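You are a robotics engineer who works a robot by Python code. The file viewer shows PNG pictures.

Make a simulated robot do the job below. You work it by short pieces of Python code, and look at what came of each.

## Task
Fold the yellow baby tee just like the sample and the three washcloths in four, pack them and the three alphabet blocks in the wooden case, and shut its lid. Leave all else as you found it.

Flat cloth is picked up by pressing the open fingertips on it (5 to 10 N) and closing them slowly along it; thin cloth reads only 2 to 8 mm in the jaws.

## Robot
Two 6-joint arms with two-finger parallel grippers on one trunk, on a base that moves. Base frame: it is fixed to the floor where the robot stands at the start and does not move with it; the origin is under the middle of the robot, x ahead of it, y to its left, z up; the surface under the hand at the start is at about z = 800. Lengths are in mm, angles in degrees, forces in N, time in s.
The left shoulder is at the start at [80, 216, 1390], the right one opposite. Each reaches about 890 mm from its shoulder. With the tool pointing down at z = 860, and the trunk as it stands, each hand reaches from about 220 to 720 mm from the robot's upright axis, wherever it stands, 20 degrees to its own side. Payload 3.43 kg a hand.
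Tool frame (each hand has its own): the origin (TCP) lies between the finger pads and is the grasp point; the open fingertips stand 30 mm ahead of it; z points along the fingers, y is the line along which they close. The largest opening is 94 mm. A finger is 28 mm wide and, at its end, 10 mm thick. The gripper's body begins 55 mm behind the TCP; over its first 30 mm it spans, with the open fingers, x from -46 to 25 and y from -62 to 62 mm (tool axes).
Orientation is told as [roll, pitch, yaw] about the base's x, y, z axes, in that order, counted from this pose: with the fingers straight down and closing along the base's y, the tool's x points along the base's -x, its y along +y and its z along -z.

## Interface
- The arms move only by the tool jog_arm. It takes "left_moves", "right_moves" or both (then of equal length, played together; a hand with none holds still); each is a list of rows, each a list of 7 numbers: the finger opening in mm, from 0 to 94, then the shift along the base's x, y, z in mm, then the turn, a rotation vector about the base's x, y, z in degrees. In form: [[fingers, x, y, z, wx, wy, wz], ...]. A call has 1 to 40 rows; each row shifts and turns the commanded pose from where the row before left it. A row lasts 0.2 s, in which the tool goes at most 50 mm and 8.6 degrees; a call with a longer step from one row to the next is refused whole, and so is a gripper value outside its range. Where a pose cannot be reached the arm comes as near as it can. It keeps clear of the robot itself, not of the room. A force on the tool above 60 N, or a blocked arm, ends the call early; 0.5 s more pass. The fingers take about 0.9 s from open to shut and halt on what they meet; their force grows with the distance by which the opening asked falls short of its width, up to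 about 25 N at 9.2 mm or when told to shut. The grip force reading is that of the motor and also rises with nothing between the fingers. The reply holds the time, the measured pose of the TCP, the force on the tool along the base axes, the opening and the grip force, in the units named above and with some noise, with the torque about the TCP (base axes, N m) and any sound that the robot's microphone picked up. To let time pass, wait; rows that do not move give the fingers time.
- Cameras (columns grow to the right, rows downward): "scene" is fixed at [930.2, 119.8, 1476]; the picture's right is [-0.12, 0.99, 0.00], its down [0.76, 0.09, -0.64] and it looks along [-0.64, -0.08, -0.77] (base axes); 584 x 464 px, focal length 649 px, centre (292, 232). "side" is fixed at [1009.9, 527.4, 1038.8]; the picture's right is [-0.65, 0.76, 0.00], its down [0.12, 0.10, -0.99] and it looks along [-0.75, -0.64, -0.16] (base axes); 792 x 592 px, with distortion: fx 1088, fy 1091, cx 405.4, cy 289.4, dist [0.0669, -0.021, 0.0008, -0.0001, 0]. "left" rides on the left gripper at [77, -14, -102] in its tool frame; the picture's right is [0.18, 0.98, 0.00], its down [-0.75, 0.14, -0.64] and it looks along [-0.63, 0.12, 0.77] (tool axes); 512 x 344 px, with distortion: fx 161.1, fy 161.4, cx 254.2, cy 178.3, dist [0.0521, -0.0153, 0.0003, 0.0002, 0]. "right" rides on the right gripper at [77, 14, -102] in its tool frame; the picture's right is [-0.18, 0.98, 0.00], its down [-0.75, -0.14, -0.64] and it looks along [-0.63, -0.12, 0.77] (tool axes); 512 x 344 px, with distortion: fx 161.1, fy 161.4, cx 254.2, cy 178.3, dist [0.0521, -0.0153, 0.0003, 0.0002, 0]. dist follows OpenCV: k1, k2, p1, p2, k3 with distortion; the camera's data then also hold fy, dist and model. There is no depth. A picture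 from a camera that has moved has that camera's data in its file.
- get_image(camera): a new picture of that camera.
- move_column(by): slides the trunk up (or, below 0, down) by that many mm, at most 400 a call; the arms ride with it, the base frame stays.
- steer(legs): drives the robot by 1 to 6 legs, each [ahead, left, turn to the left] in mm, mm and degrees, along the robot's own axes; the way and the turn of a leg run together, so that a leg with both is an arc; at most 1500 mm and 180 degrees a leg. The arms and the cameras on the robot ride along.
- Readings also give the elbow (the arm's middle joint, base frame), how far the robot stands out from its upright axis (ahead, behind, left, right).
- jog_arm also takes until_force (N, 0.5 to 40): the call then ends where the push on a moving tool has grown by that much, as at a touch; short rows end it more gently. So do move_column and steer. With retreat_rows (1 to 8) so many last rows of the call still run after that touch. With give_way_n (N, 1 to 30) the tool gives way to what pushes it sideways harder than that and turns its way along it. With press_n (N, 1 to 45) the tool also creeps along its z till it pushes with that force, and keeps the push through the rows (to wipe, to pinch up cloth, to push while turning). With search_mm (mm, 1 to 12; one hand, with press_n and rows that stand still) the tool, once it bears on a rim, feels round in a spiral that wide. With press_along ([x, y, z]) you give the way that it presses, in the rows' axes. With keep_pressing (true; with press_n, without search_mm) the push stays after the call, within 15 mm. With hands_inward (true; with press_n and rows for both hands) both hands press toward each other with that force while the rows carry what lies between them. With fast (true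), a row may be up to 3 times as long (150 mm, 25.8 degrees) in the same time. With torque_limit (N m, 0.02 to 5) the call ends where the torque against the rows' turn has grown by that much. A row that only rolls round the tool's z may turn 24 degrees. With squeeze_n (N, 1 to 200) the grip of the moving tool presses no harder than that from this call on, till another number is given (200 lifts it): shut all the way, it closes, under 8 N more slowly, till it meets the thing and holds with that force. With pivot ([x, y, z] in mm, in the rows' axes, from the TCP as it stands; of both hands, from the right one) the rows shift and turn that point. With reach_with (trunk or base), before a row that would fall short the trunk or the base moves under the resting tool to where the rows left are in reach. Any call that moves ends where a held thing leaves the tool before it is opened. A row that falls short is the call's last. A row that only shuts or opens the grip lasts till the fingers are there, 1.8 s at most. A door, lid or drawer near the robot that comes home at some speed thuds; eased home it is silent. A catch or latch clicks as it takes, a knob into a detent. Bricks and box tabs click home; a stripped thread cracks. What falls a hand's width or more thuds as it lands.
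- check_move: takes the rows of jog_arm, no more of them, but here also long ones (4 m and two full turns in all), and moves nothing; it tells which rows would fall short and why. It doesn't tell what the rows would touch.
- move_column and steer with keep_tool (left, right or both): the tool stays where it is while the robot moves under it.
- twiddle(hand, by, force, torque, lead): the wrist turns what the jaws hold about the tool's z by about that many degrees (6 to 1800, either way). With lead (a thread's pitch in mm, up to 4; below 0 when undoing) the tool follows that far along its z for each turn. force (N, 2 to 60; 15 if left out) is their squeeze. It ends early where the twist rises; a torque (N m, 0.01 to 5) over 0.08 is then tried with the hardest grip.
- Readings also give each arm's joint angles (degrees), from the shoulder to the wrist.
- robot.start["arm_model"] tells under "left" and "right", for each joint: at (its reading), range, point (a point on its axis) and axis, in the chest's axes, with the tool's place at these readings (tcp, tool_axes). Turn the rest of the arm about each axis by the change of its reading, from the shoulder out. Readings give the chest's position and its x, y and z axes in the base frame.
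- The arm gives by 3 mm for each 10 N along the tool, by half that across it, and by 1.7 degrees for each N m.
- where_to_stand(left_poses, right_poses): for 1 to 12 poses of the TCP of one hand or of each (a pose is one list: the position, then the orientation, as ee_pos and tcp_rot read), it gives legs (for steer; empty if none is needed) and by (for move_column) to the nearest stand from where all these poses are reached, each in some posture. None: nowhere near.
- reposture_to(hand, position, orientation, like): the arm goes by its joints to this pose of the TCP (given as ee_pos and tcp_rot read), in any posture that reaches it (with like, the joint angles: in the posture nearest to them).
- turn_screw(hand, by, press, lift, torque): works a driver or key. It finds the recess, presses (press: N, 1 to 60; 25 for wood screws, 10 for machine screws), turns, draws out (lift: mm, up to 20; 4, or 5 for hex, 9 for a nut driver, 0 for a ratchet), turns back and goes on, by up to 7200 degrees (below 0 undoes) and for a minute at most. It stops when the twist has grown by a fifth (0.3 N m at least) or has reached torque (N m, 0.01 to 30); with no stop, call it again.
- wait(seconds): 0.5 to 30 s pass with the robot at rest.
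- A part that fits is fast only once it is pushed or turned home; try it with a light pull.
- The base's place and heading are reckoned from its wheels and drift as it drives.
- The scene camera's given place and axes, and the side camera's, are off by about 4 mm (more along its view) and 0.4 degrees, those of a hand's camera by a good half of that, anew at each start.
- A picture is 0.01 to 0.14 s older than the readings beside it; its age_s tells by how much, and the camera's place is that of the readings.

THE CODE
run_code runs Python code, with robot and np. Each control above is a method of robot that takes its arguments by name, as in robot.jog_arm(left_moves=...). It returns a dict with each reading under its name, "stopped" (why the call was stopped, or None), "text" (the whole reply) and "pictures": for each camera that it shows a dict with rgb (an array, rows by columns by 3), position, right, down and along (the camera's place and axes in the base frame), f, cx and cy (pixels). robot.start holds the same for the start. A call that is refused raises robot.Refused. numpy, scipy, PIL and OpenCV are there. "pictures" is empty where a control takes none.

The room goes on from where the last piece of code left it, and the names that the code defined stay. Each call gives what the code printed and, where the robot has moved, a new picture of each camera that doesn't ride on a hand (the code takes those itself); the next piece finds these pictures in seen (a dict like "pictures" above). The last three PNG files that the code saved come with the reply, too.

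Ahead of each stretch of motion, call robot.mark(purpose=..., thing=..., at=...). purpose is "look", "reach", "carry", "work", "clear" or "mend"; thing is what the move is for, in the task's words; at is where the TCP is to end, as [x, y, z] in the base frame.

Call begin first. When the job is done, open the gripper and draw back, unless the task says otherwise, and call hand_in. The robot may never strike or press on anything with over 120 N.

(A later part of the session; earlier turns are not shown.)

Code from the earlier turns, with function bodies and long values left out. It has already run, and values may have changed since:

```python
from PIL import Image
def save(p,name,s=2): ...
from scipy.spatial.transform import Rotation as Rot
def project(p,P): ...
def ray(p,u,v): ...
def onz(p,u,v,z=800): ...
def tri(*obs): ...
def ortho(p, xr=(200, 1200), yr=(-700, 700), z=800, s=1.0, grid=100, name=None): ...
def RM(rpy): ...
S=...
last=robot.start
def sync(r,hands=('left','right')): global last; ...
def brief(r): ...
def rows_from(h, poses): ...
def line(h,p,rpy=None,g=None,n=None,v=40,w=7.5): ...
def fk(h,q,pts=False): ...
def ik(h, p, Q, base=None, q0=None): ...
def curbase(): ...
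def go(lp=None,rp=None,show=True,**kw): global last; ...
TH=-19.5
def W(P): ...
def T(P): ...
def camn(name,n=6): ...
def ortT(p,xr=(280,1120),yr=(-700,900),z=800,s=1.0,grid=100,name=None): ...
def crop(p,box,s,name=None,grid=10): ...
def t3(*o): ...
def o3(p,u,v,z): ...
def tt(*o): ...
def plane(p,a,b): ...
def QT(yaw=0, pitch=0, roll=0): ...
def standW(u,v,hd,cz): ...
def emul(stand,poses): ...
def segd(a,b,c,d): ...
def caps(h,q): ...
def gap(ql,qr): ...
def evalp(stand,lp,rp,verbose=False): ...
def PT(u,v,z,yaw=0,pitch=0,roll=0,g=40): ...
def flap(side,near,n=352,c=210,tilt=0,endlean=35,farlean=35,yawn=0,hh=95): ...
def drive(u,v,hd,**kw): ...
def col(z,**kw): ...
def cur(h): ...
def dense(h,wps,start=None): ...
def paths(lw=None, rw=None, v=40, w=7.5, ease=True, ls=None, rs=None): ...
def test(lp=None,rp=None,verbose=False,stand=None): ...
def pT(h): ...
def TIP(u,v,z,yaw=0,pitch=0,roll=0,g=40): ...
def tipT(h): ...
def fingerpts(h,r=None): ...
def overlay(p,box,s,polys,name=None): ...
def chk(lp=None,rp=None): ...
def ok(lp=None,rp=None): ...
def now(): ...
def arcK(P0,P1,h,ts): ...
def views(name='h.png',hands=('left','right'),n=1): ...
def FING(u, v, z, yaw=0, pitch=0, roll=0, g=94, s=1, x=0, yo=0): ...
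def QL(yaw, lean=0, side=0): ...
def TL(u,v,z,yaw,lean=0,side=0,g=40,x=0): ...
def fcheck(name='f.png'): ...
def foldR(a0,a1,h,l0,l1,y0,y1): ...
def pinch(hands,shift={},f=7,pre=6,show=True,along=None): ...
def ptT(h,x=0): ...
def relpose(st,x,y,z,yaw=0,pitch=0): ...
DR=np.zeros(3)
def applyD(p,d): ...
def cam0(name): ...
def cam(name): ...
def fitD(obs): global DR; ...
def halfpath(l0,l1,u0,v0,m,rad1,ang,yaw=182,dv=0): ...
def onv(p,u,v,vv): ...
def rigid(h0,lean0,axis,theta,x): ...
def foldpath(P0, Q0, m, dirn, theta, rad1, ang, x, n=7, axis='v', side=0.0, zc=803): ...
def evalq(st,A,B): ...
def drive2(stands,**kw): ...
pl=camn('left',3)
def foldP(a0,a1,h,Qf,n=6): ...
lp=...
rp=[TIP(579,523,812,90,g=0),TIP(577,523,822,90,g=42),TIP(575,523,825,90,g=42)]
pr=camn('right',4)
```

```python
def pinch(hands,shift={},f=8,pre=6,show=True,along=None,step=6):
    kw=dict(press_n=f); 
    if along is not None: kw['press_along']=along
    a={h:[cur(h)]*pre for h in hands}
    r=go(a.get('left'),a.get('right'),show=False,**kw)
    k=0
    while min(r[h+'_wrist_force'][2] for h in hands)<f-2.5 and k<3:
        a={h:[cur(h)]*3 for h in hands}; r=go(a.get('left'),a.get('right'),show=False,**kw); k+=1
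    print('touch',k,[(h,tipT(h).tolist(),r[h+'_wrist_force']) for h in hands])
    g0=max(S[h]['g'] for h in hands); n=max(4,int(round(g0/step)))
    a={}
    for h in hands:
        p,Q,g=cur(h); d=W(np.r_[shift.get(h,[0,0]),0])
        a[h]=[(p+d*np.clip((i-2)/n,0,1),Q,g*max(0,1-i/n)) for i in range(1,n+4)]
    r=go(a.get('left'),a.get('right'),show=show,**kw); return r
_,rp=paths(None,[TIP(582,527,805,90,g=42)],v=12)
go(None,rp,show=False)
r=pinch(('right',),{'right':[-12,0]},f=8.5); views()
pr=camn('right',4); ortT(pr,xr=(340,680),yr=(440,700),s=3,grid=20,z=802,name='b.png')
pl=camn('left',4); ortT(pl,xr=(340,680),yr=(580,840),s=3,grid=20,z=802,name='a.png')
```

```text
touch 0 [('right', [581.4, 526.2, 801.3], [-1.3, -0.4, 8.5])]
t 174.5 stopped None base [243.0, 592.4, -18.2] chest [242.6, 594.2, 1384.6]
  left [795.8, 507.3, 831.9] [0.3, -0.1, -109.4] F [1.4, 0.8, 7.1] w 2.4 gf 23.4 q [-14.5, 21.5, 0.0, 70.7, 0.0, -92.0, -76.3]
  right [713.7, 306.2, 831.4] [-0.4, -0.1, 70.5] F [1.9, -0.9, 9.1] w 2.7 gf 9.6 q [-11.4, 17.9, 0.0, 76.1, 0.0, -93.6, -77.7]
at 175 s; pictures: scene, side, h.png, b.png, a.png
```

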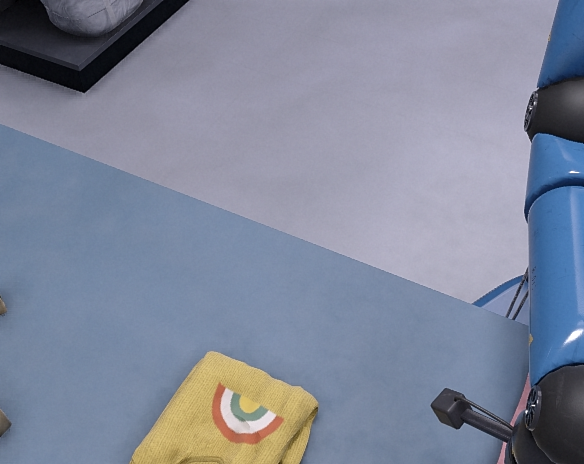

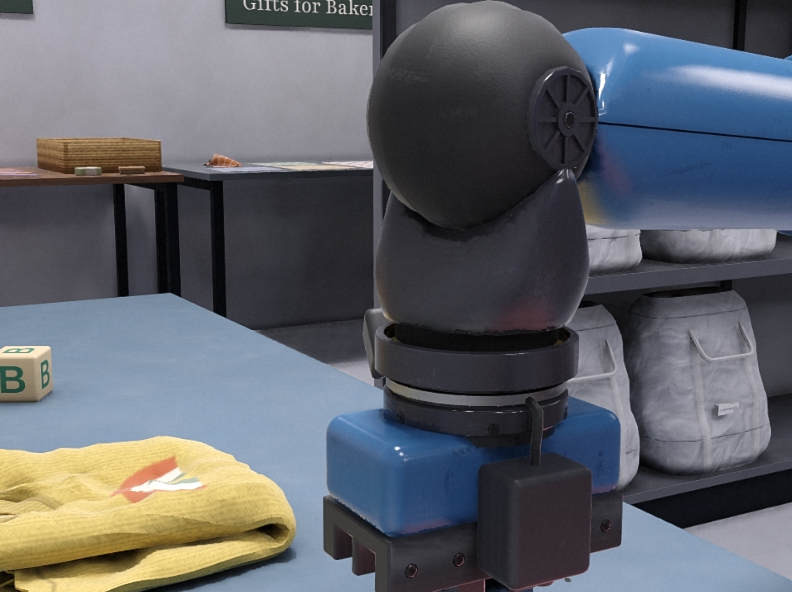

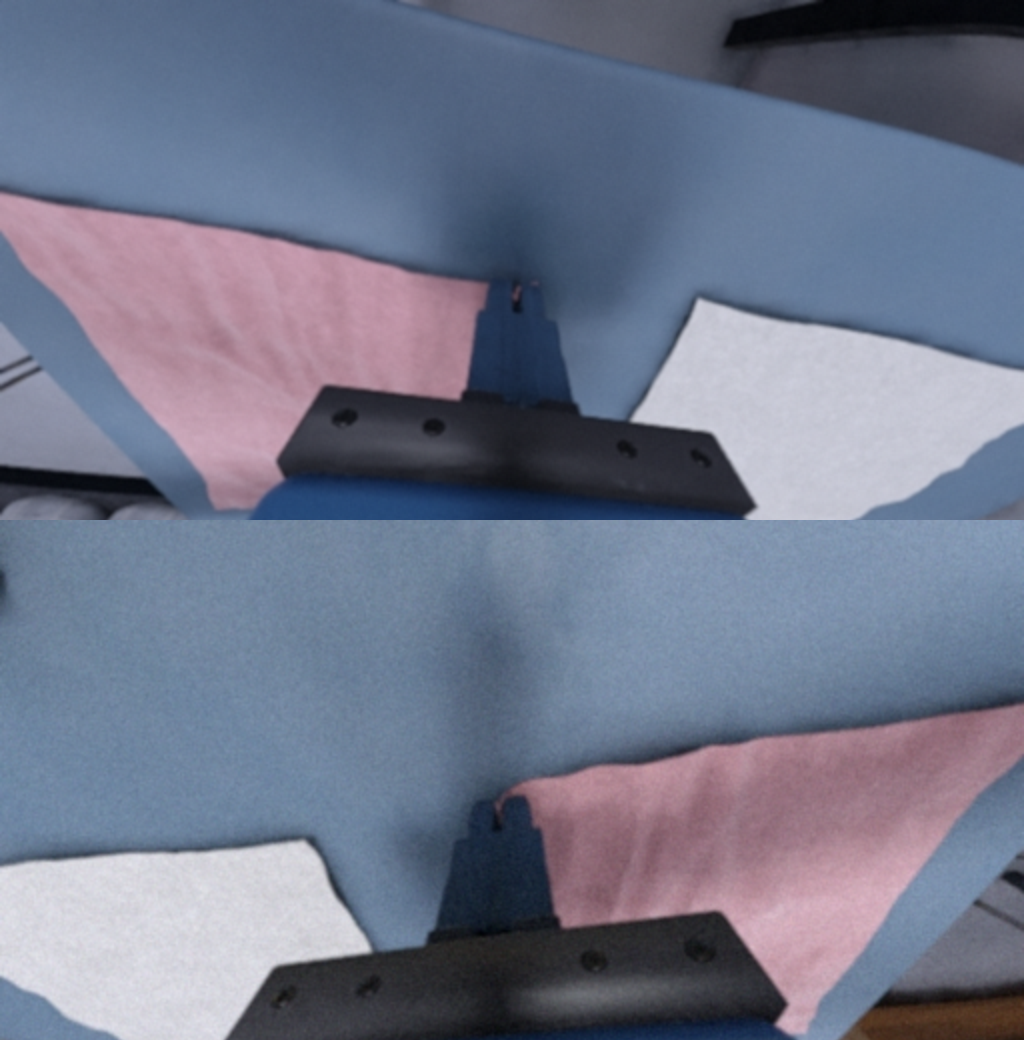

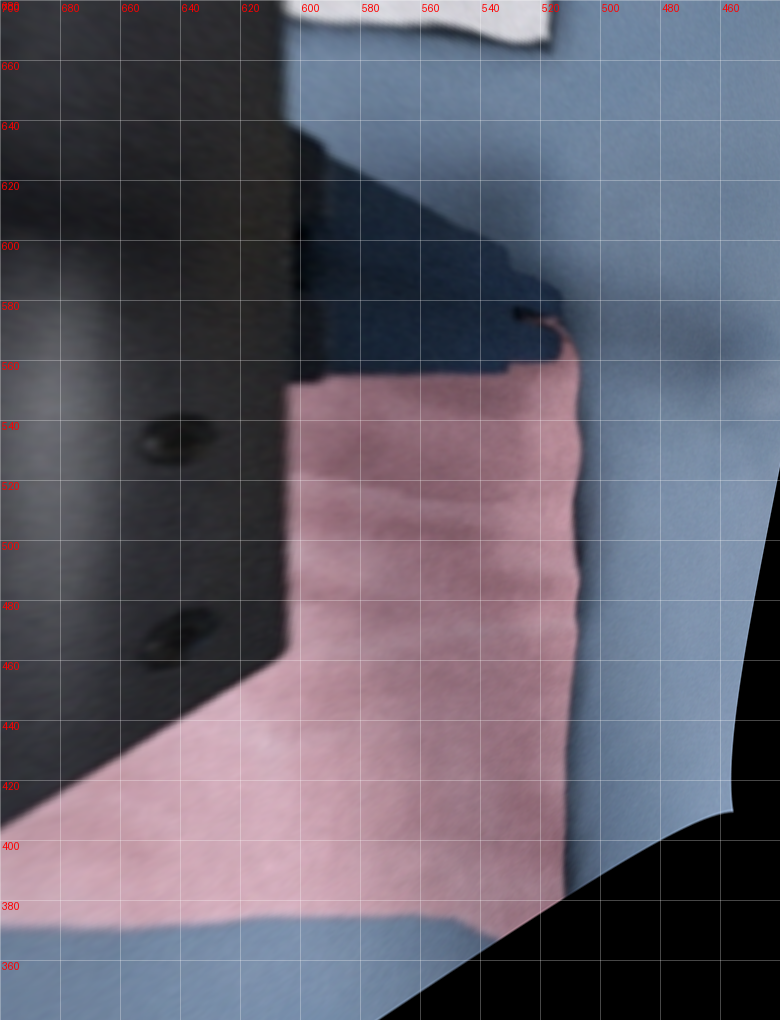

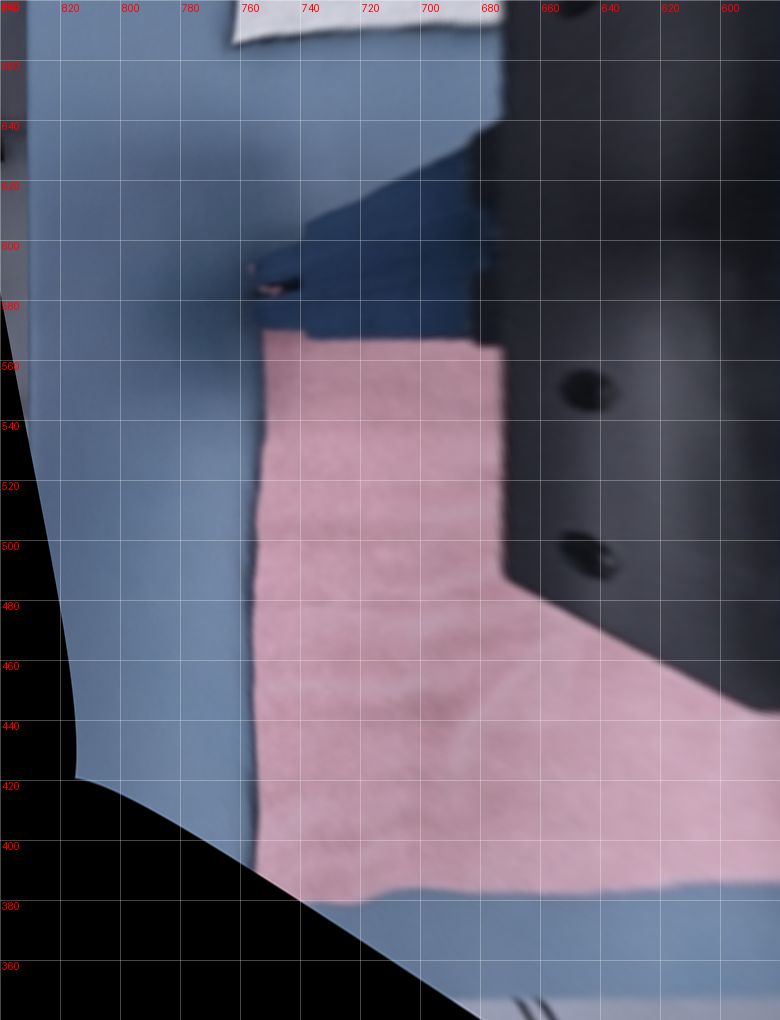

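```python
a0=tipT('left');b0=tipT('right')
A=foldP(a0,[418,744,818],58,lambda t:(-90,-50*t,0)); B=foldP(b0,[426,527,818],54,lambda t:(90,-50*t,0))
robot.mark(purpose='work',thing='pink washcloth',at=list(A[-1][0]))
lp,rp=paths(A,B,v=20,w=5)
if ok(lp,rp):
    r=go(lp,rp); views()
    pr=camn('right',4); ortT(pr,xr=(320,600),yr=(440,700),s=3,grid=20,z=804,name='b.png')
    pl=camn('left',4); ortT(pl,xr=(320,600),yr=(580,840),s=3,grid=20,z=804,name='a.png')
```

```text
rows 13 ik err 0.0 gap 121 []
t 177.6 stopped None base [243.0, 592.4, -18.2] chest [244.0, 593.7, 1384.6]
  left [620.2, 570.4, 834.4] [49.6, 0.1, -109.6] F [-0.3, -0.9, -0.5] w 2.4 gf 23.1 q [-42.0, -27.9, 0.0, 110.2, -41.5, -48.9, -30.5]
  right [554.5, 362.5, 834.0] [-49.4, -0.1, 70.3] F [0.1, 2.4, 0.1] w 2.7 gf 9.8 q [-36.5, -29.2, 0.0, 110.8, -39.8, -46.3, -33.4]
at 178 s; pictures: scene, side, h.png, b.png, a.png
```

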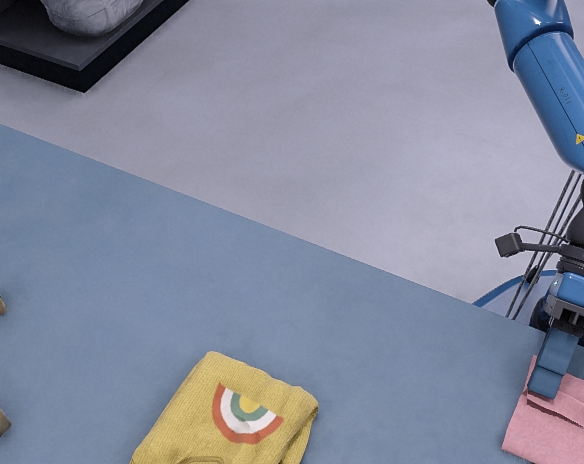

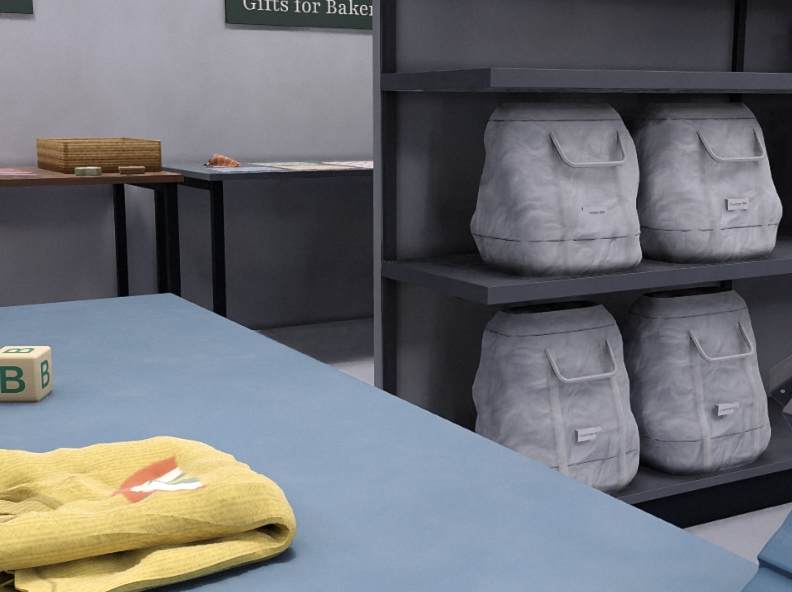

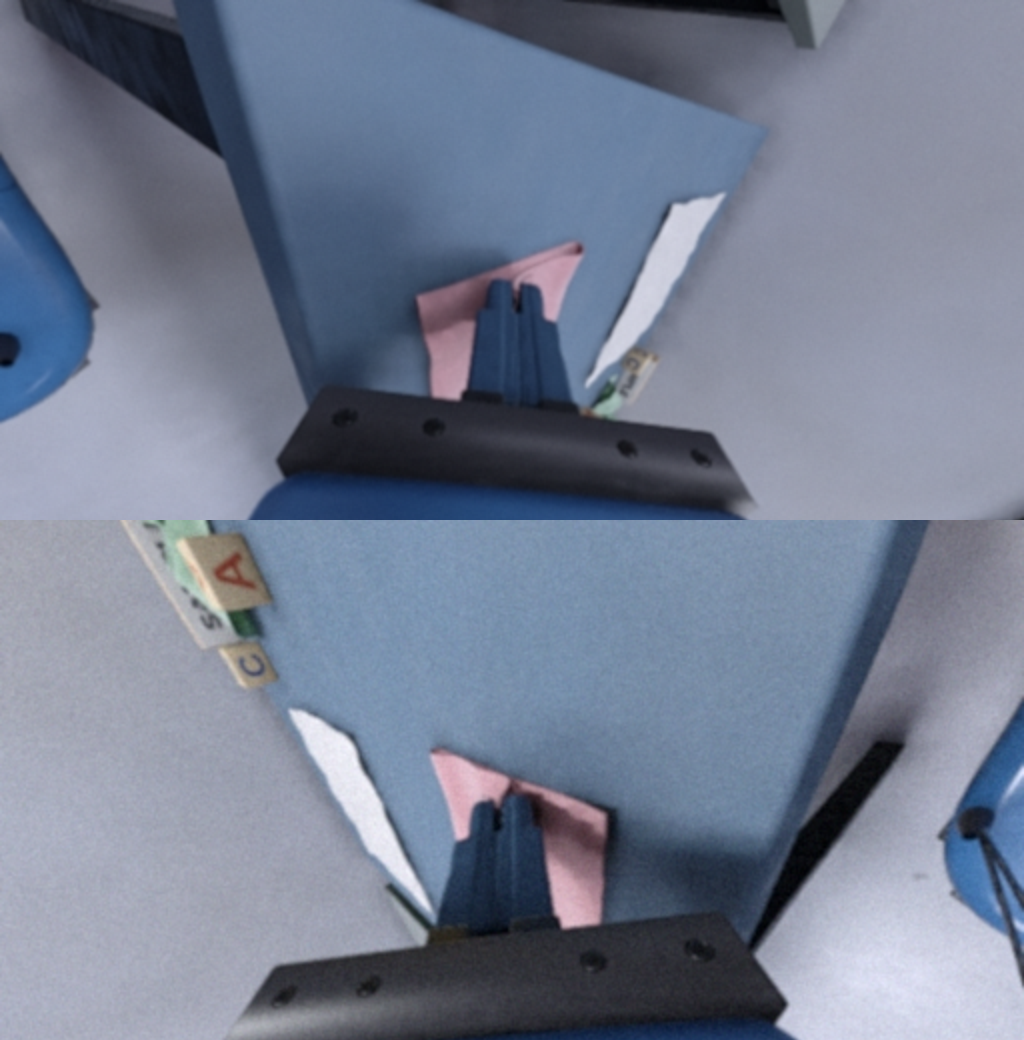

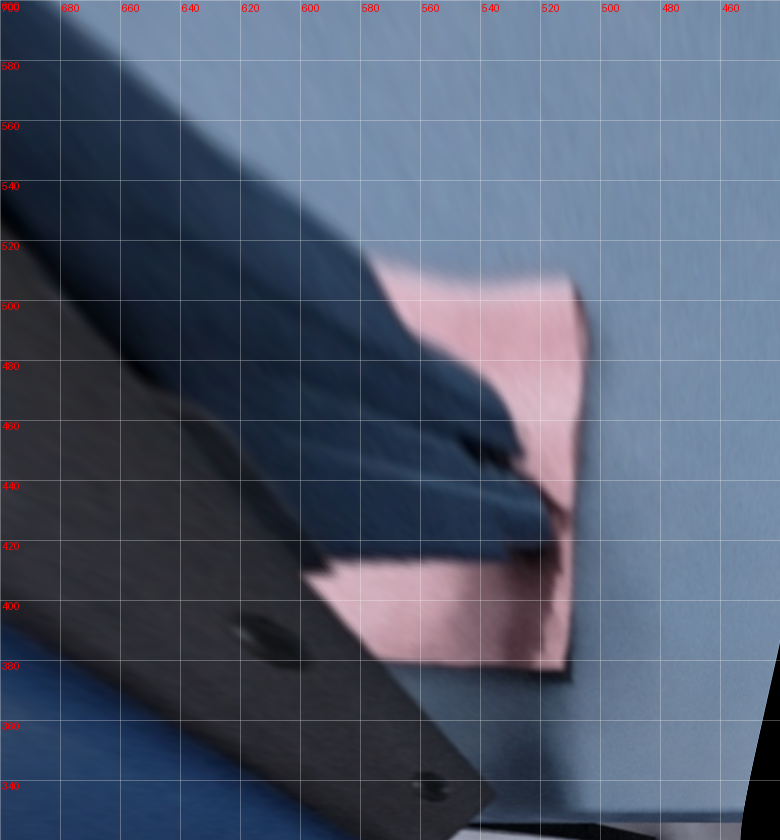

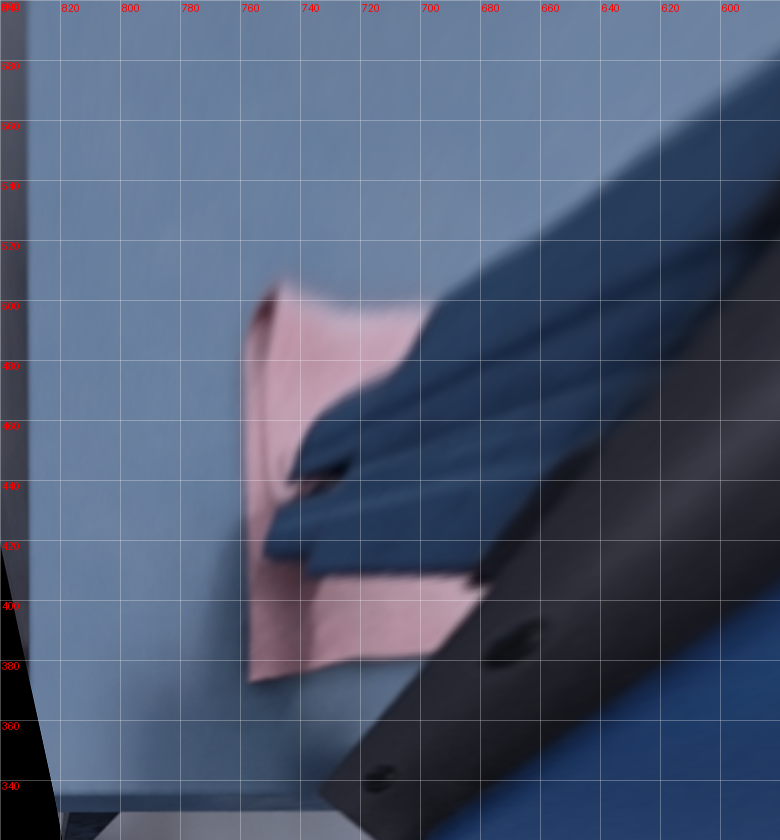

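```python
robot.mark(purpose='clear',thing='pink washcloth',at=list(TIP(420,700,890,-60,-15)[0]))
lp=[TIP(417,744,821,-90,-50,g=0),TIP(417,744,821,-90,-50,g=22)]; rp=[TIP(425,527,821,90,-50,g=0),TIP(425,527,821,90,-50,g=22)]
lp2,rp2=paths([TIP(395,744,826,-90,-44,g=24),TIP(378,745,845,-88,-32,g=26),TIP(400,745,890,-70,-12,g=42)],[TIP(400,527,826,90,-44,g=24),TIP(380,526,845,88,-32,g=26),TIP(400,480,890,80,-12,g=42)],v=22,ls=lp[-1],rs=rp[-1])
if ok(lp+lp2,rp+rp2):
    r=go(lp+lp2,rp+rp2); views()
    pr=camn('right',4); ortT(pr,xr=(320,600),yr=(440,800),s=3,grid=20,z=804,name='b.png')
    pl=camn('left',4); ortT(pl,xr=(320,600),yr=(480,840),s=3,grid=20,z=804,name='a.png')
```

```text
rows 10 ik err 0.0 gap 119 []
t 181.2 stopped None base [243.0, 592.4, -18.2] chest [243.9, 593.7, 1384.6]
  left [618.9, 571.6, 916.0] [10.9, -4.1, -90.1] F [0.1, -1.0, 0.7] w 43.2 gf 0.0 q [-25.7, -11.7, 0.0, 125.6, -4.8, -103.2, -47.0]
  right [530.0, 321.2, 915.7] [-11.3, -2.1, 60.5] F [-1.2, 1.0, 1.0] w 42.6 gf 0.1 q [-11.6, -16.0, 0.0, 129.2, -2.5, -101.8, -68.0]
at 181 s; pictures: scene, side, h.png, b.png, a.png
```

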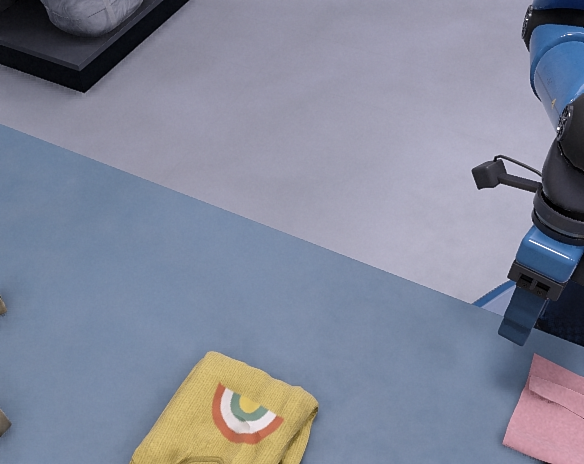

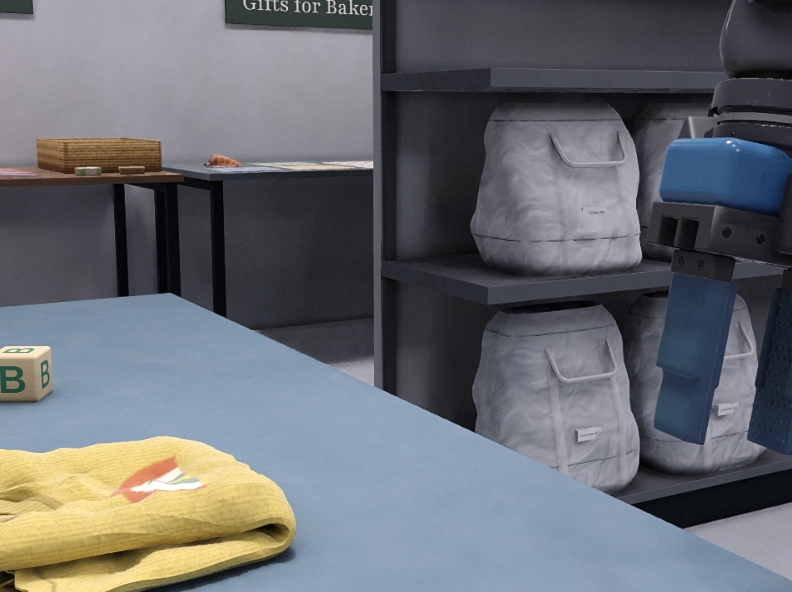

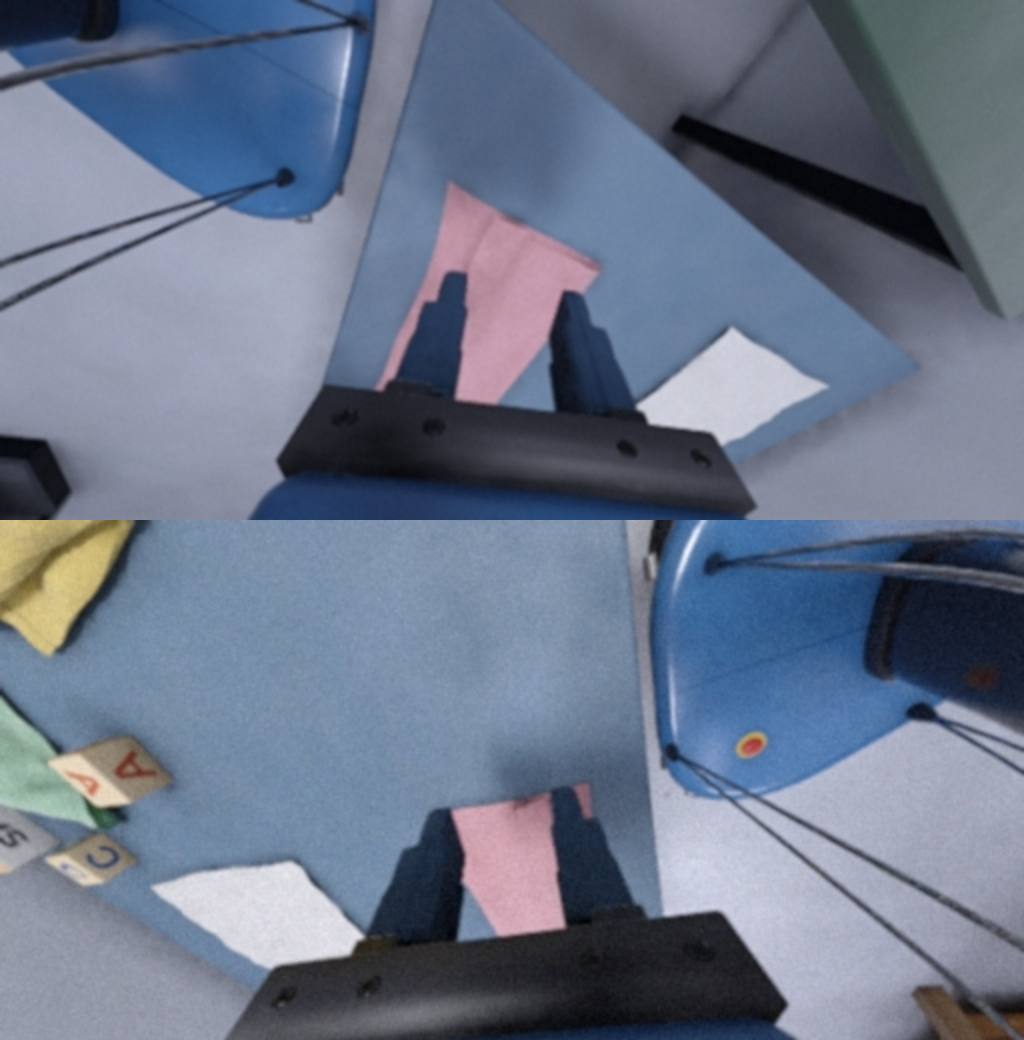

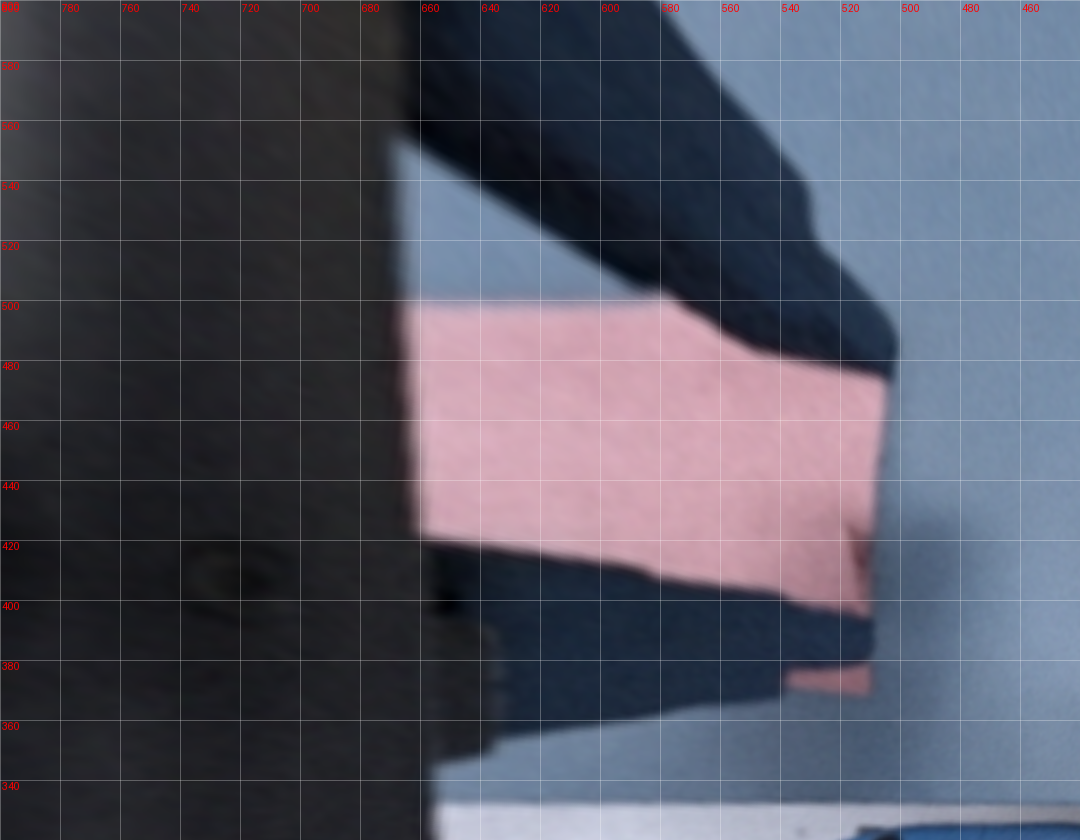

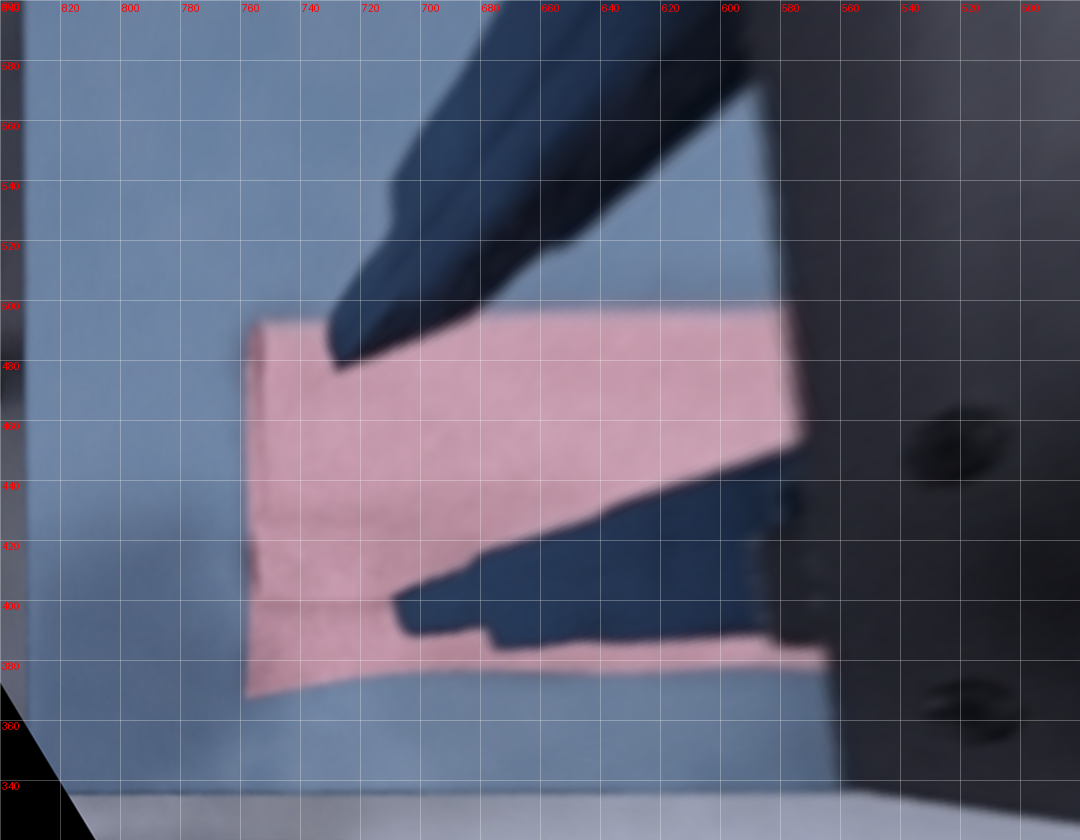

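```python
print(now())
print(tipT('left'),tipT('right'))
print(DR)
```

```text
UTC 05 09:01
None
[400. 745. 890.] [400. 480. 890.]
[11.2790424   4.42938858  1.38348943]
at 181 s; pictures: none, as the robot has not moved
```

```python
views('h.png',n=4)
ps=camn('scene',4); save(ps['rgb'] if 'rgb' in ps else ps,'s.png') if False else None
```

```text
at 181 s; pictures: h.png
```

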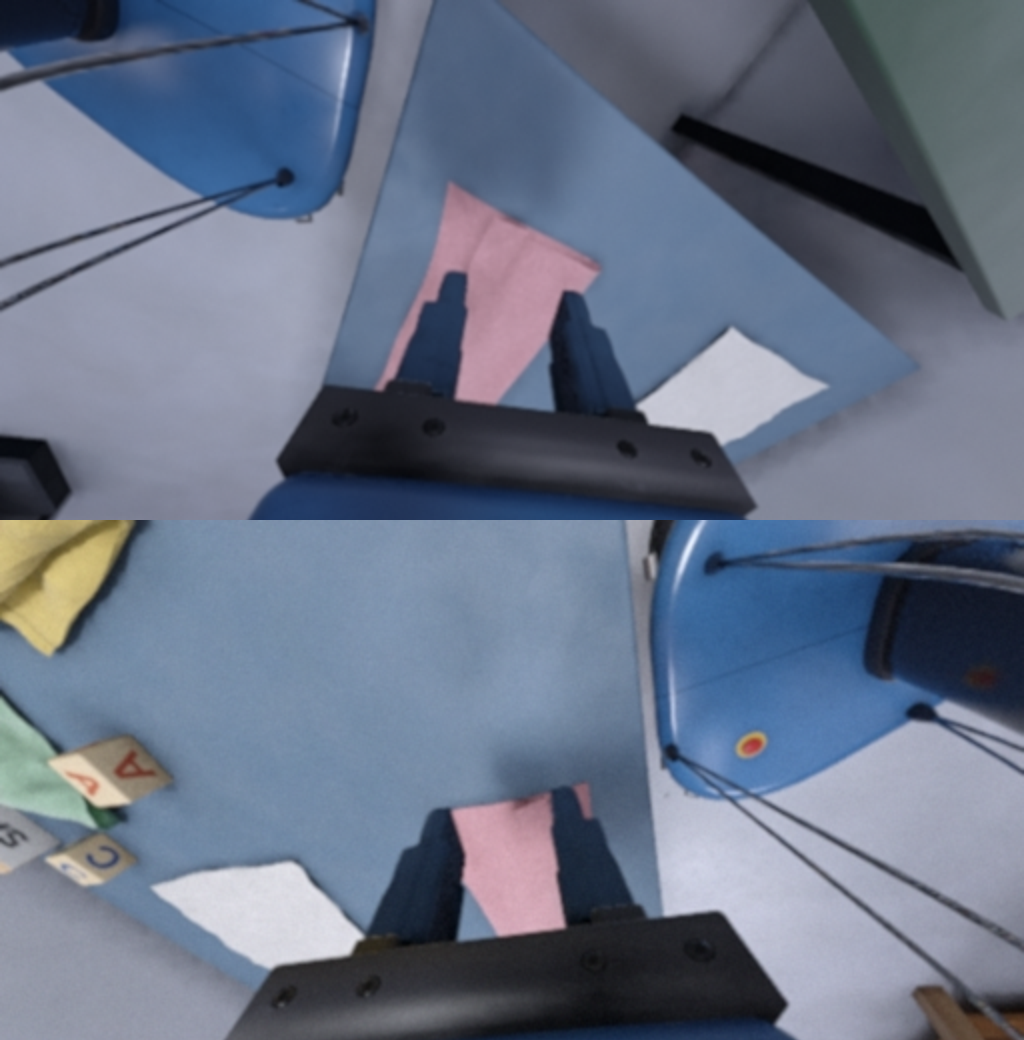

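```python
pl=camn('left',8); pr=camn('right',8); ps=camn('scene',8); pd=camn('side',8)
def enh(im,lo=1,hi=99):
    a=np.array(im).astype(float); l,h=np.percentile(a,lo),np.percentile(a,hi)
    return Image.fromarray(np.clip((a-l)/(h-l)*255,0,255).astype(np.uint8))
a=enh(crop(pl,(180,80,320,210),7,grid=0)); a.save('a.png')
save(ps,'s.png'); save(pd,'d.png',s=2)
```

```text
at 181 s; pictures: a.png, s.png, d.png
```

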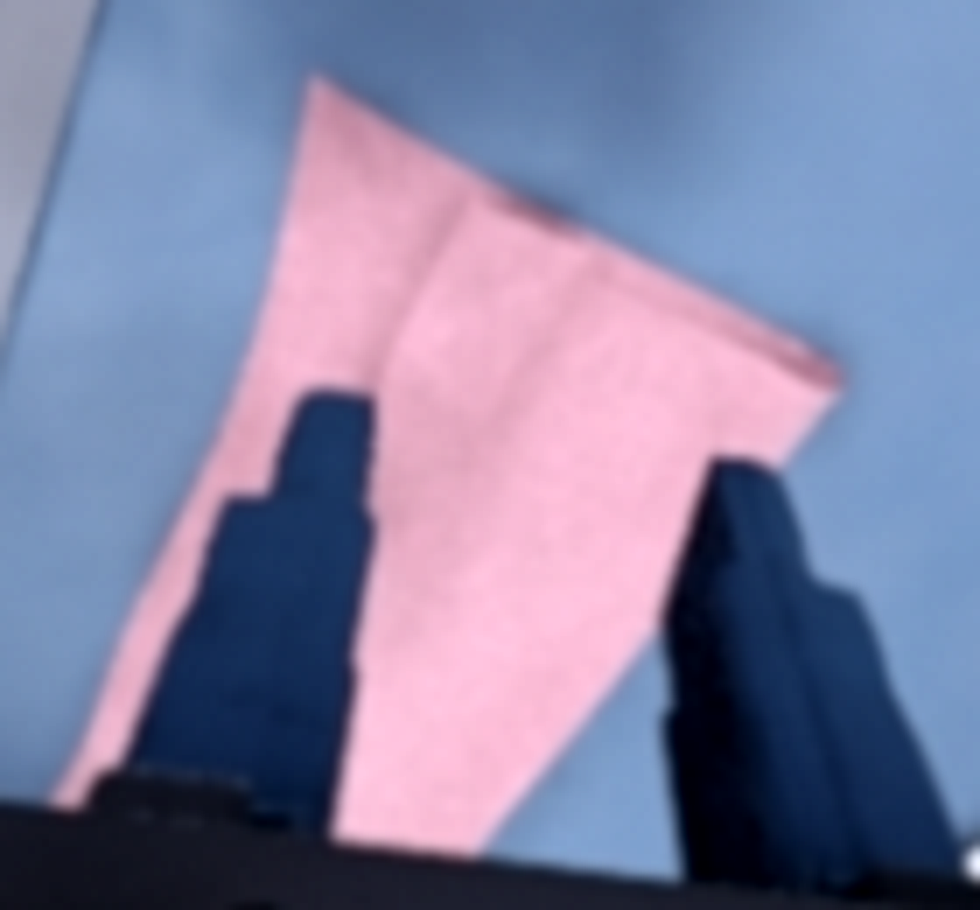

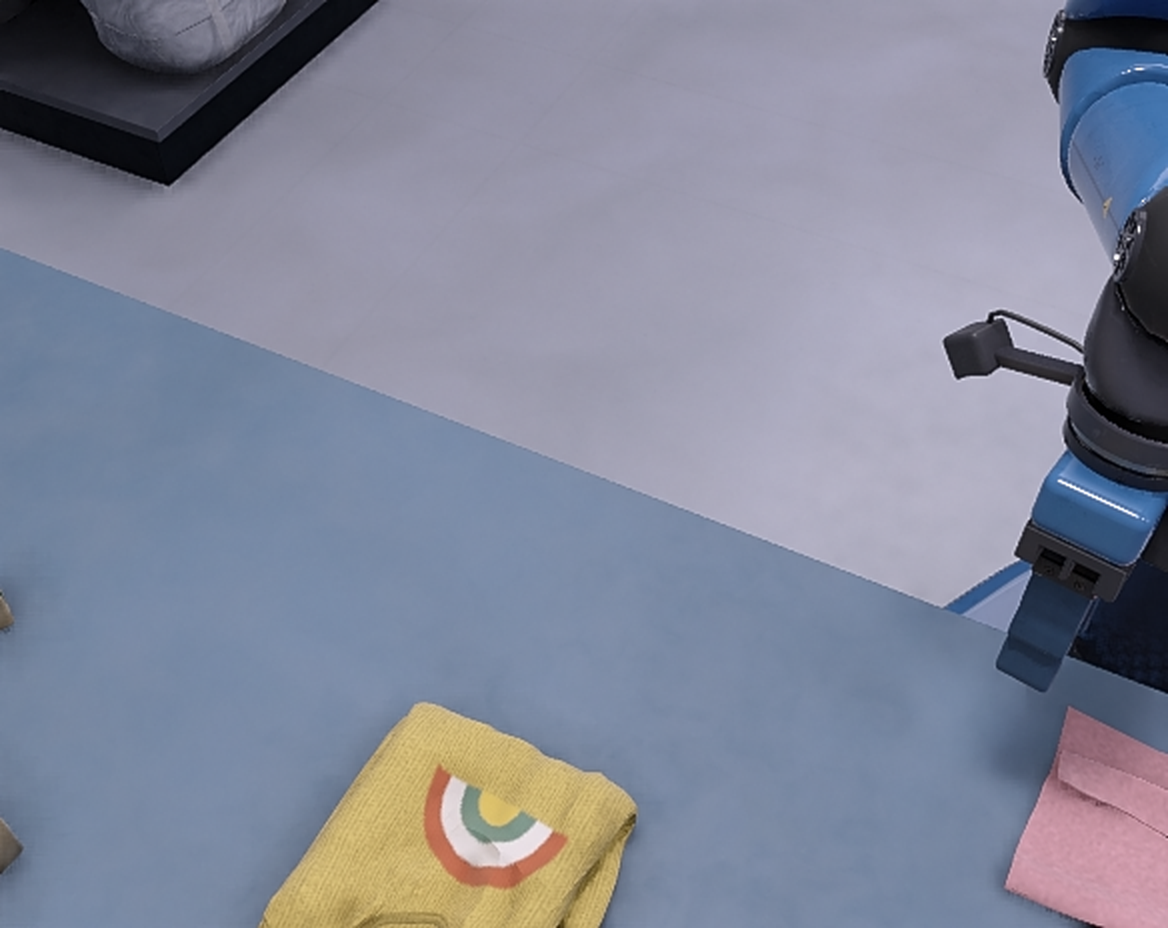

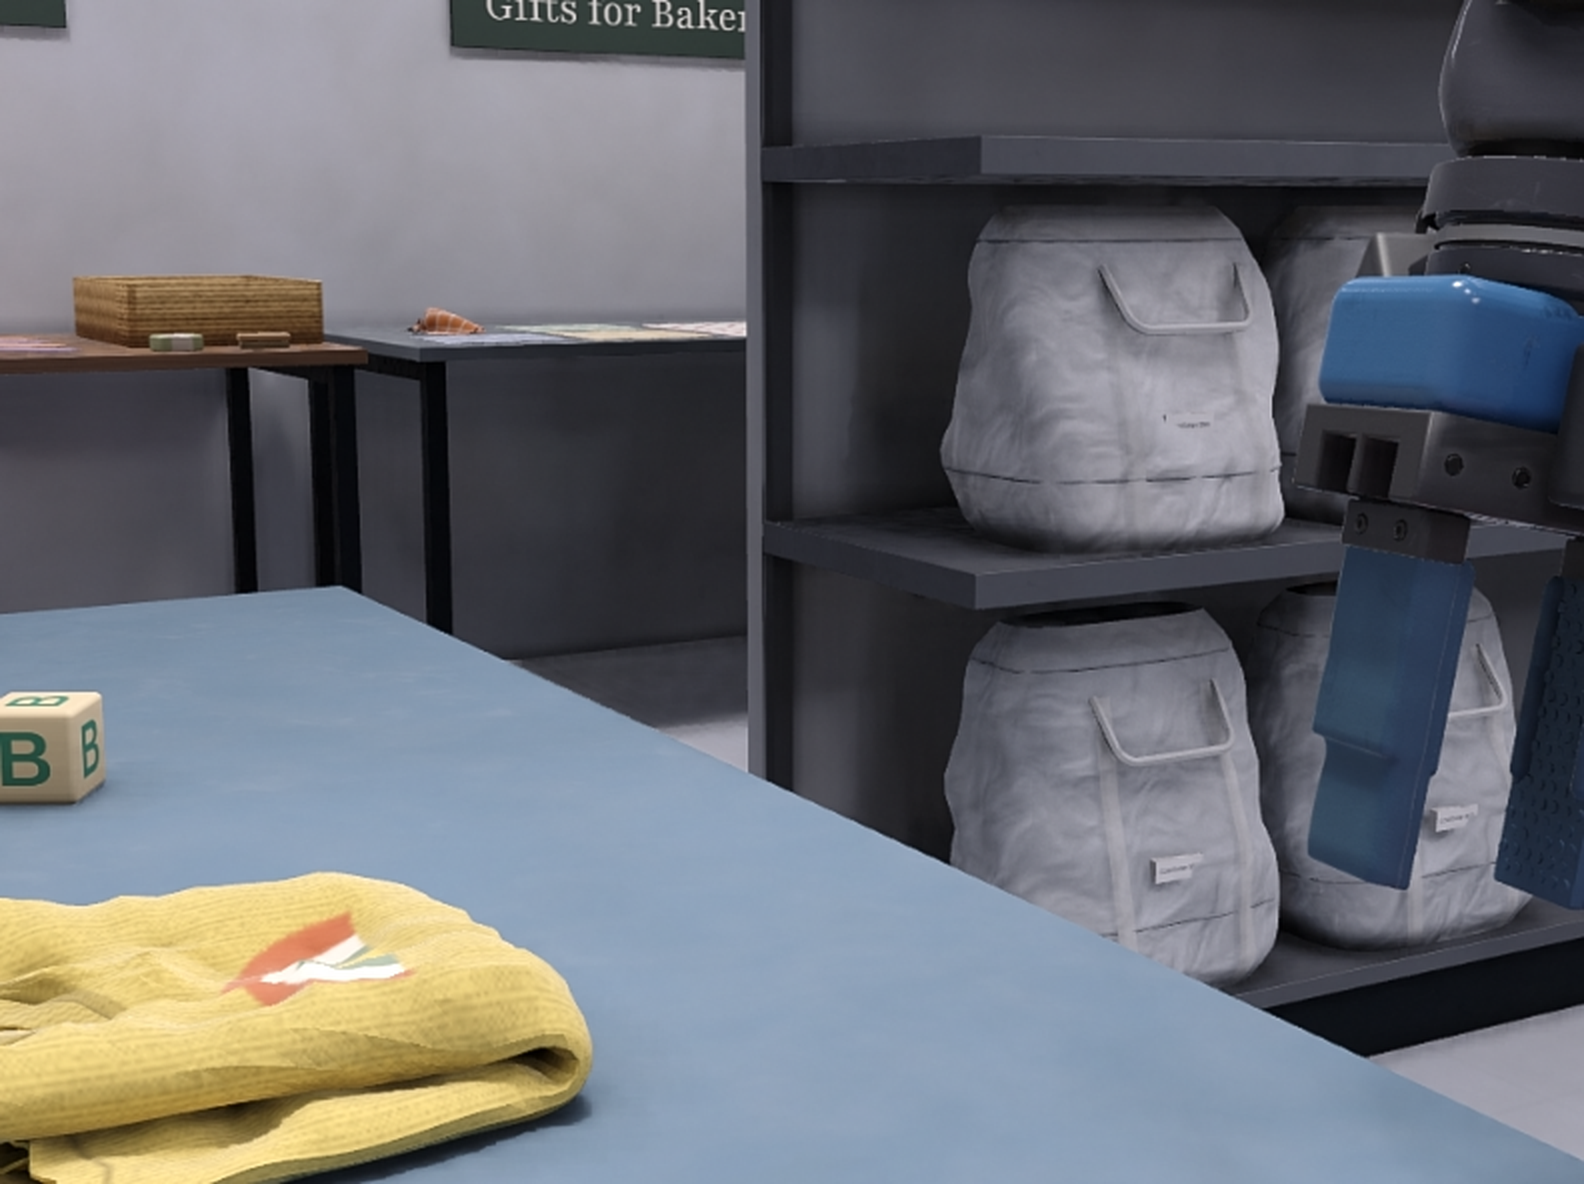

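```python
a=enh(crop(ps,(490,340,584,464),9,grid=0)); a.save('a.png')
a=enh(crop(pr,(215,120,310,215),10,grid=0)); a.save('b.png')
DR=np.array([0.,0.,0.])
fcheck('f.png')
```

```text
at 181 s; pictures: a.png, b.png, f.png
```

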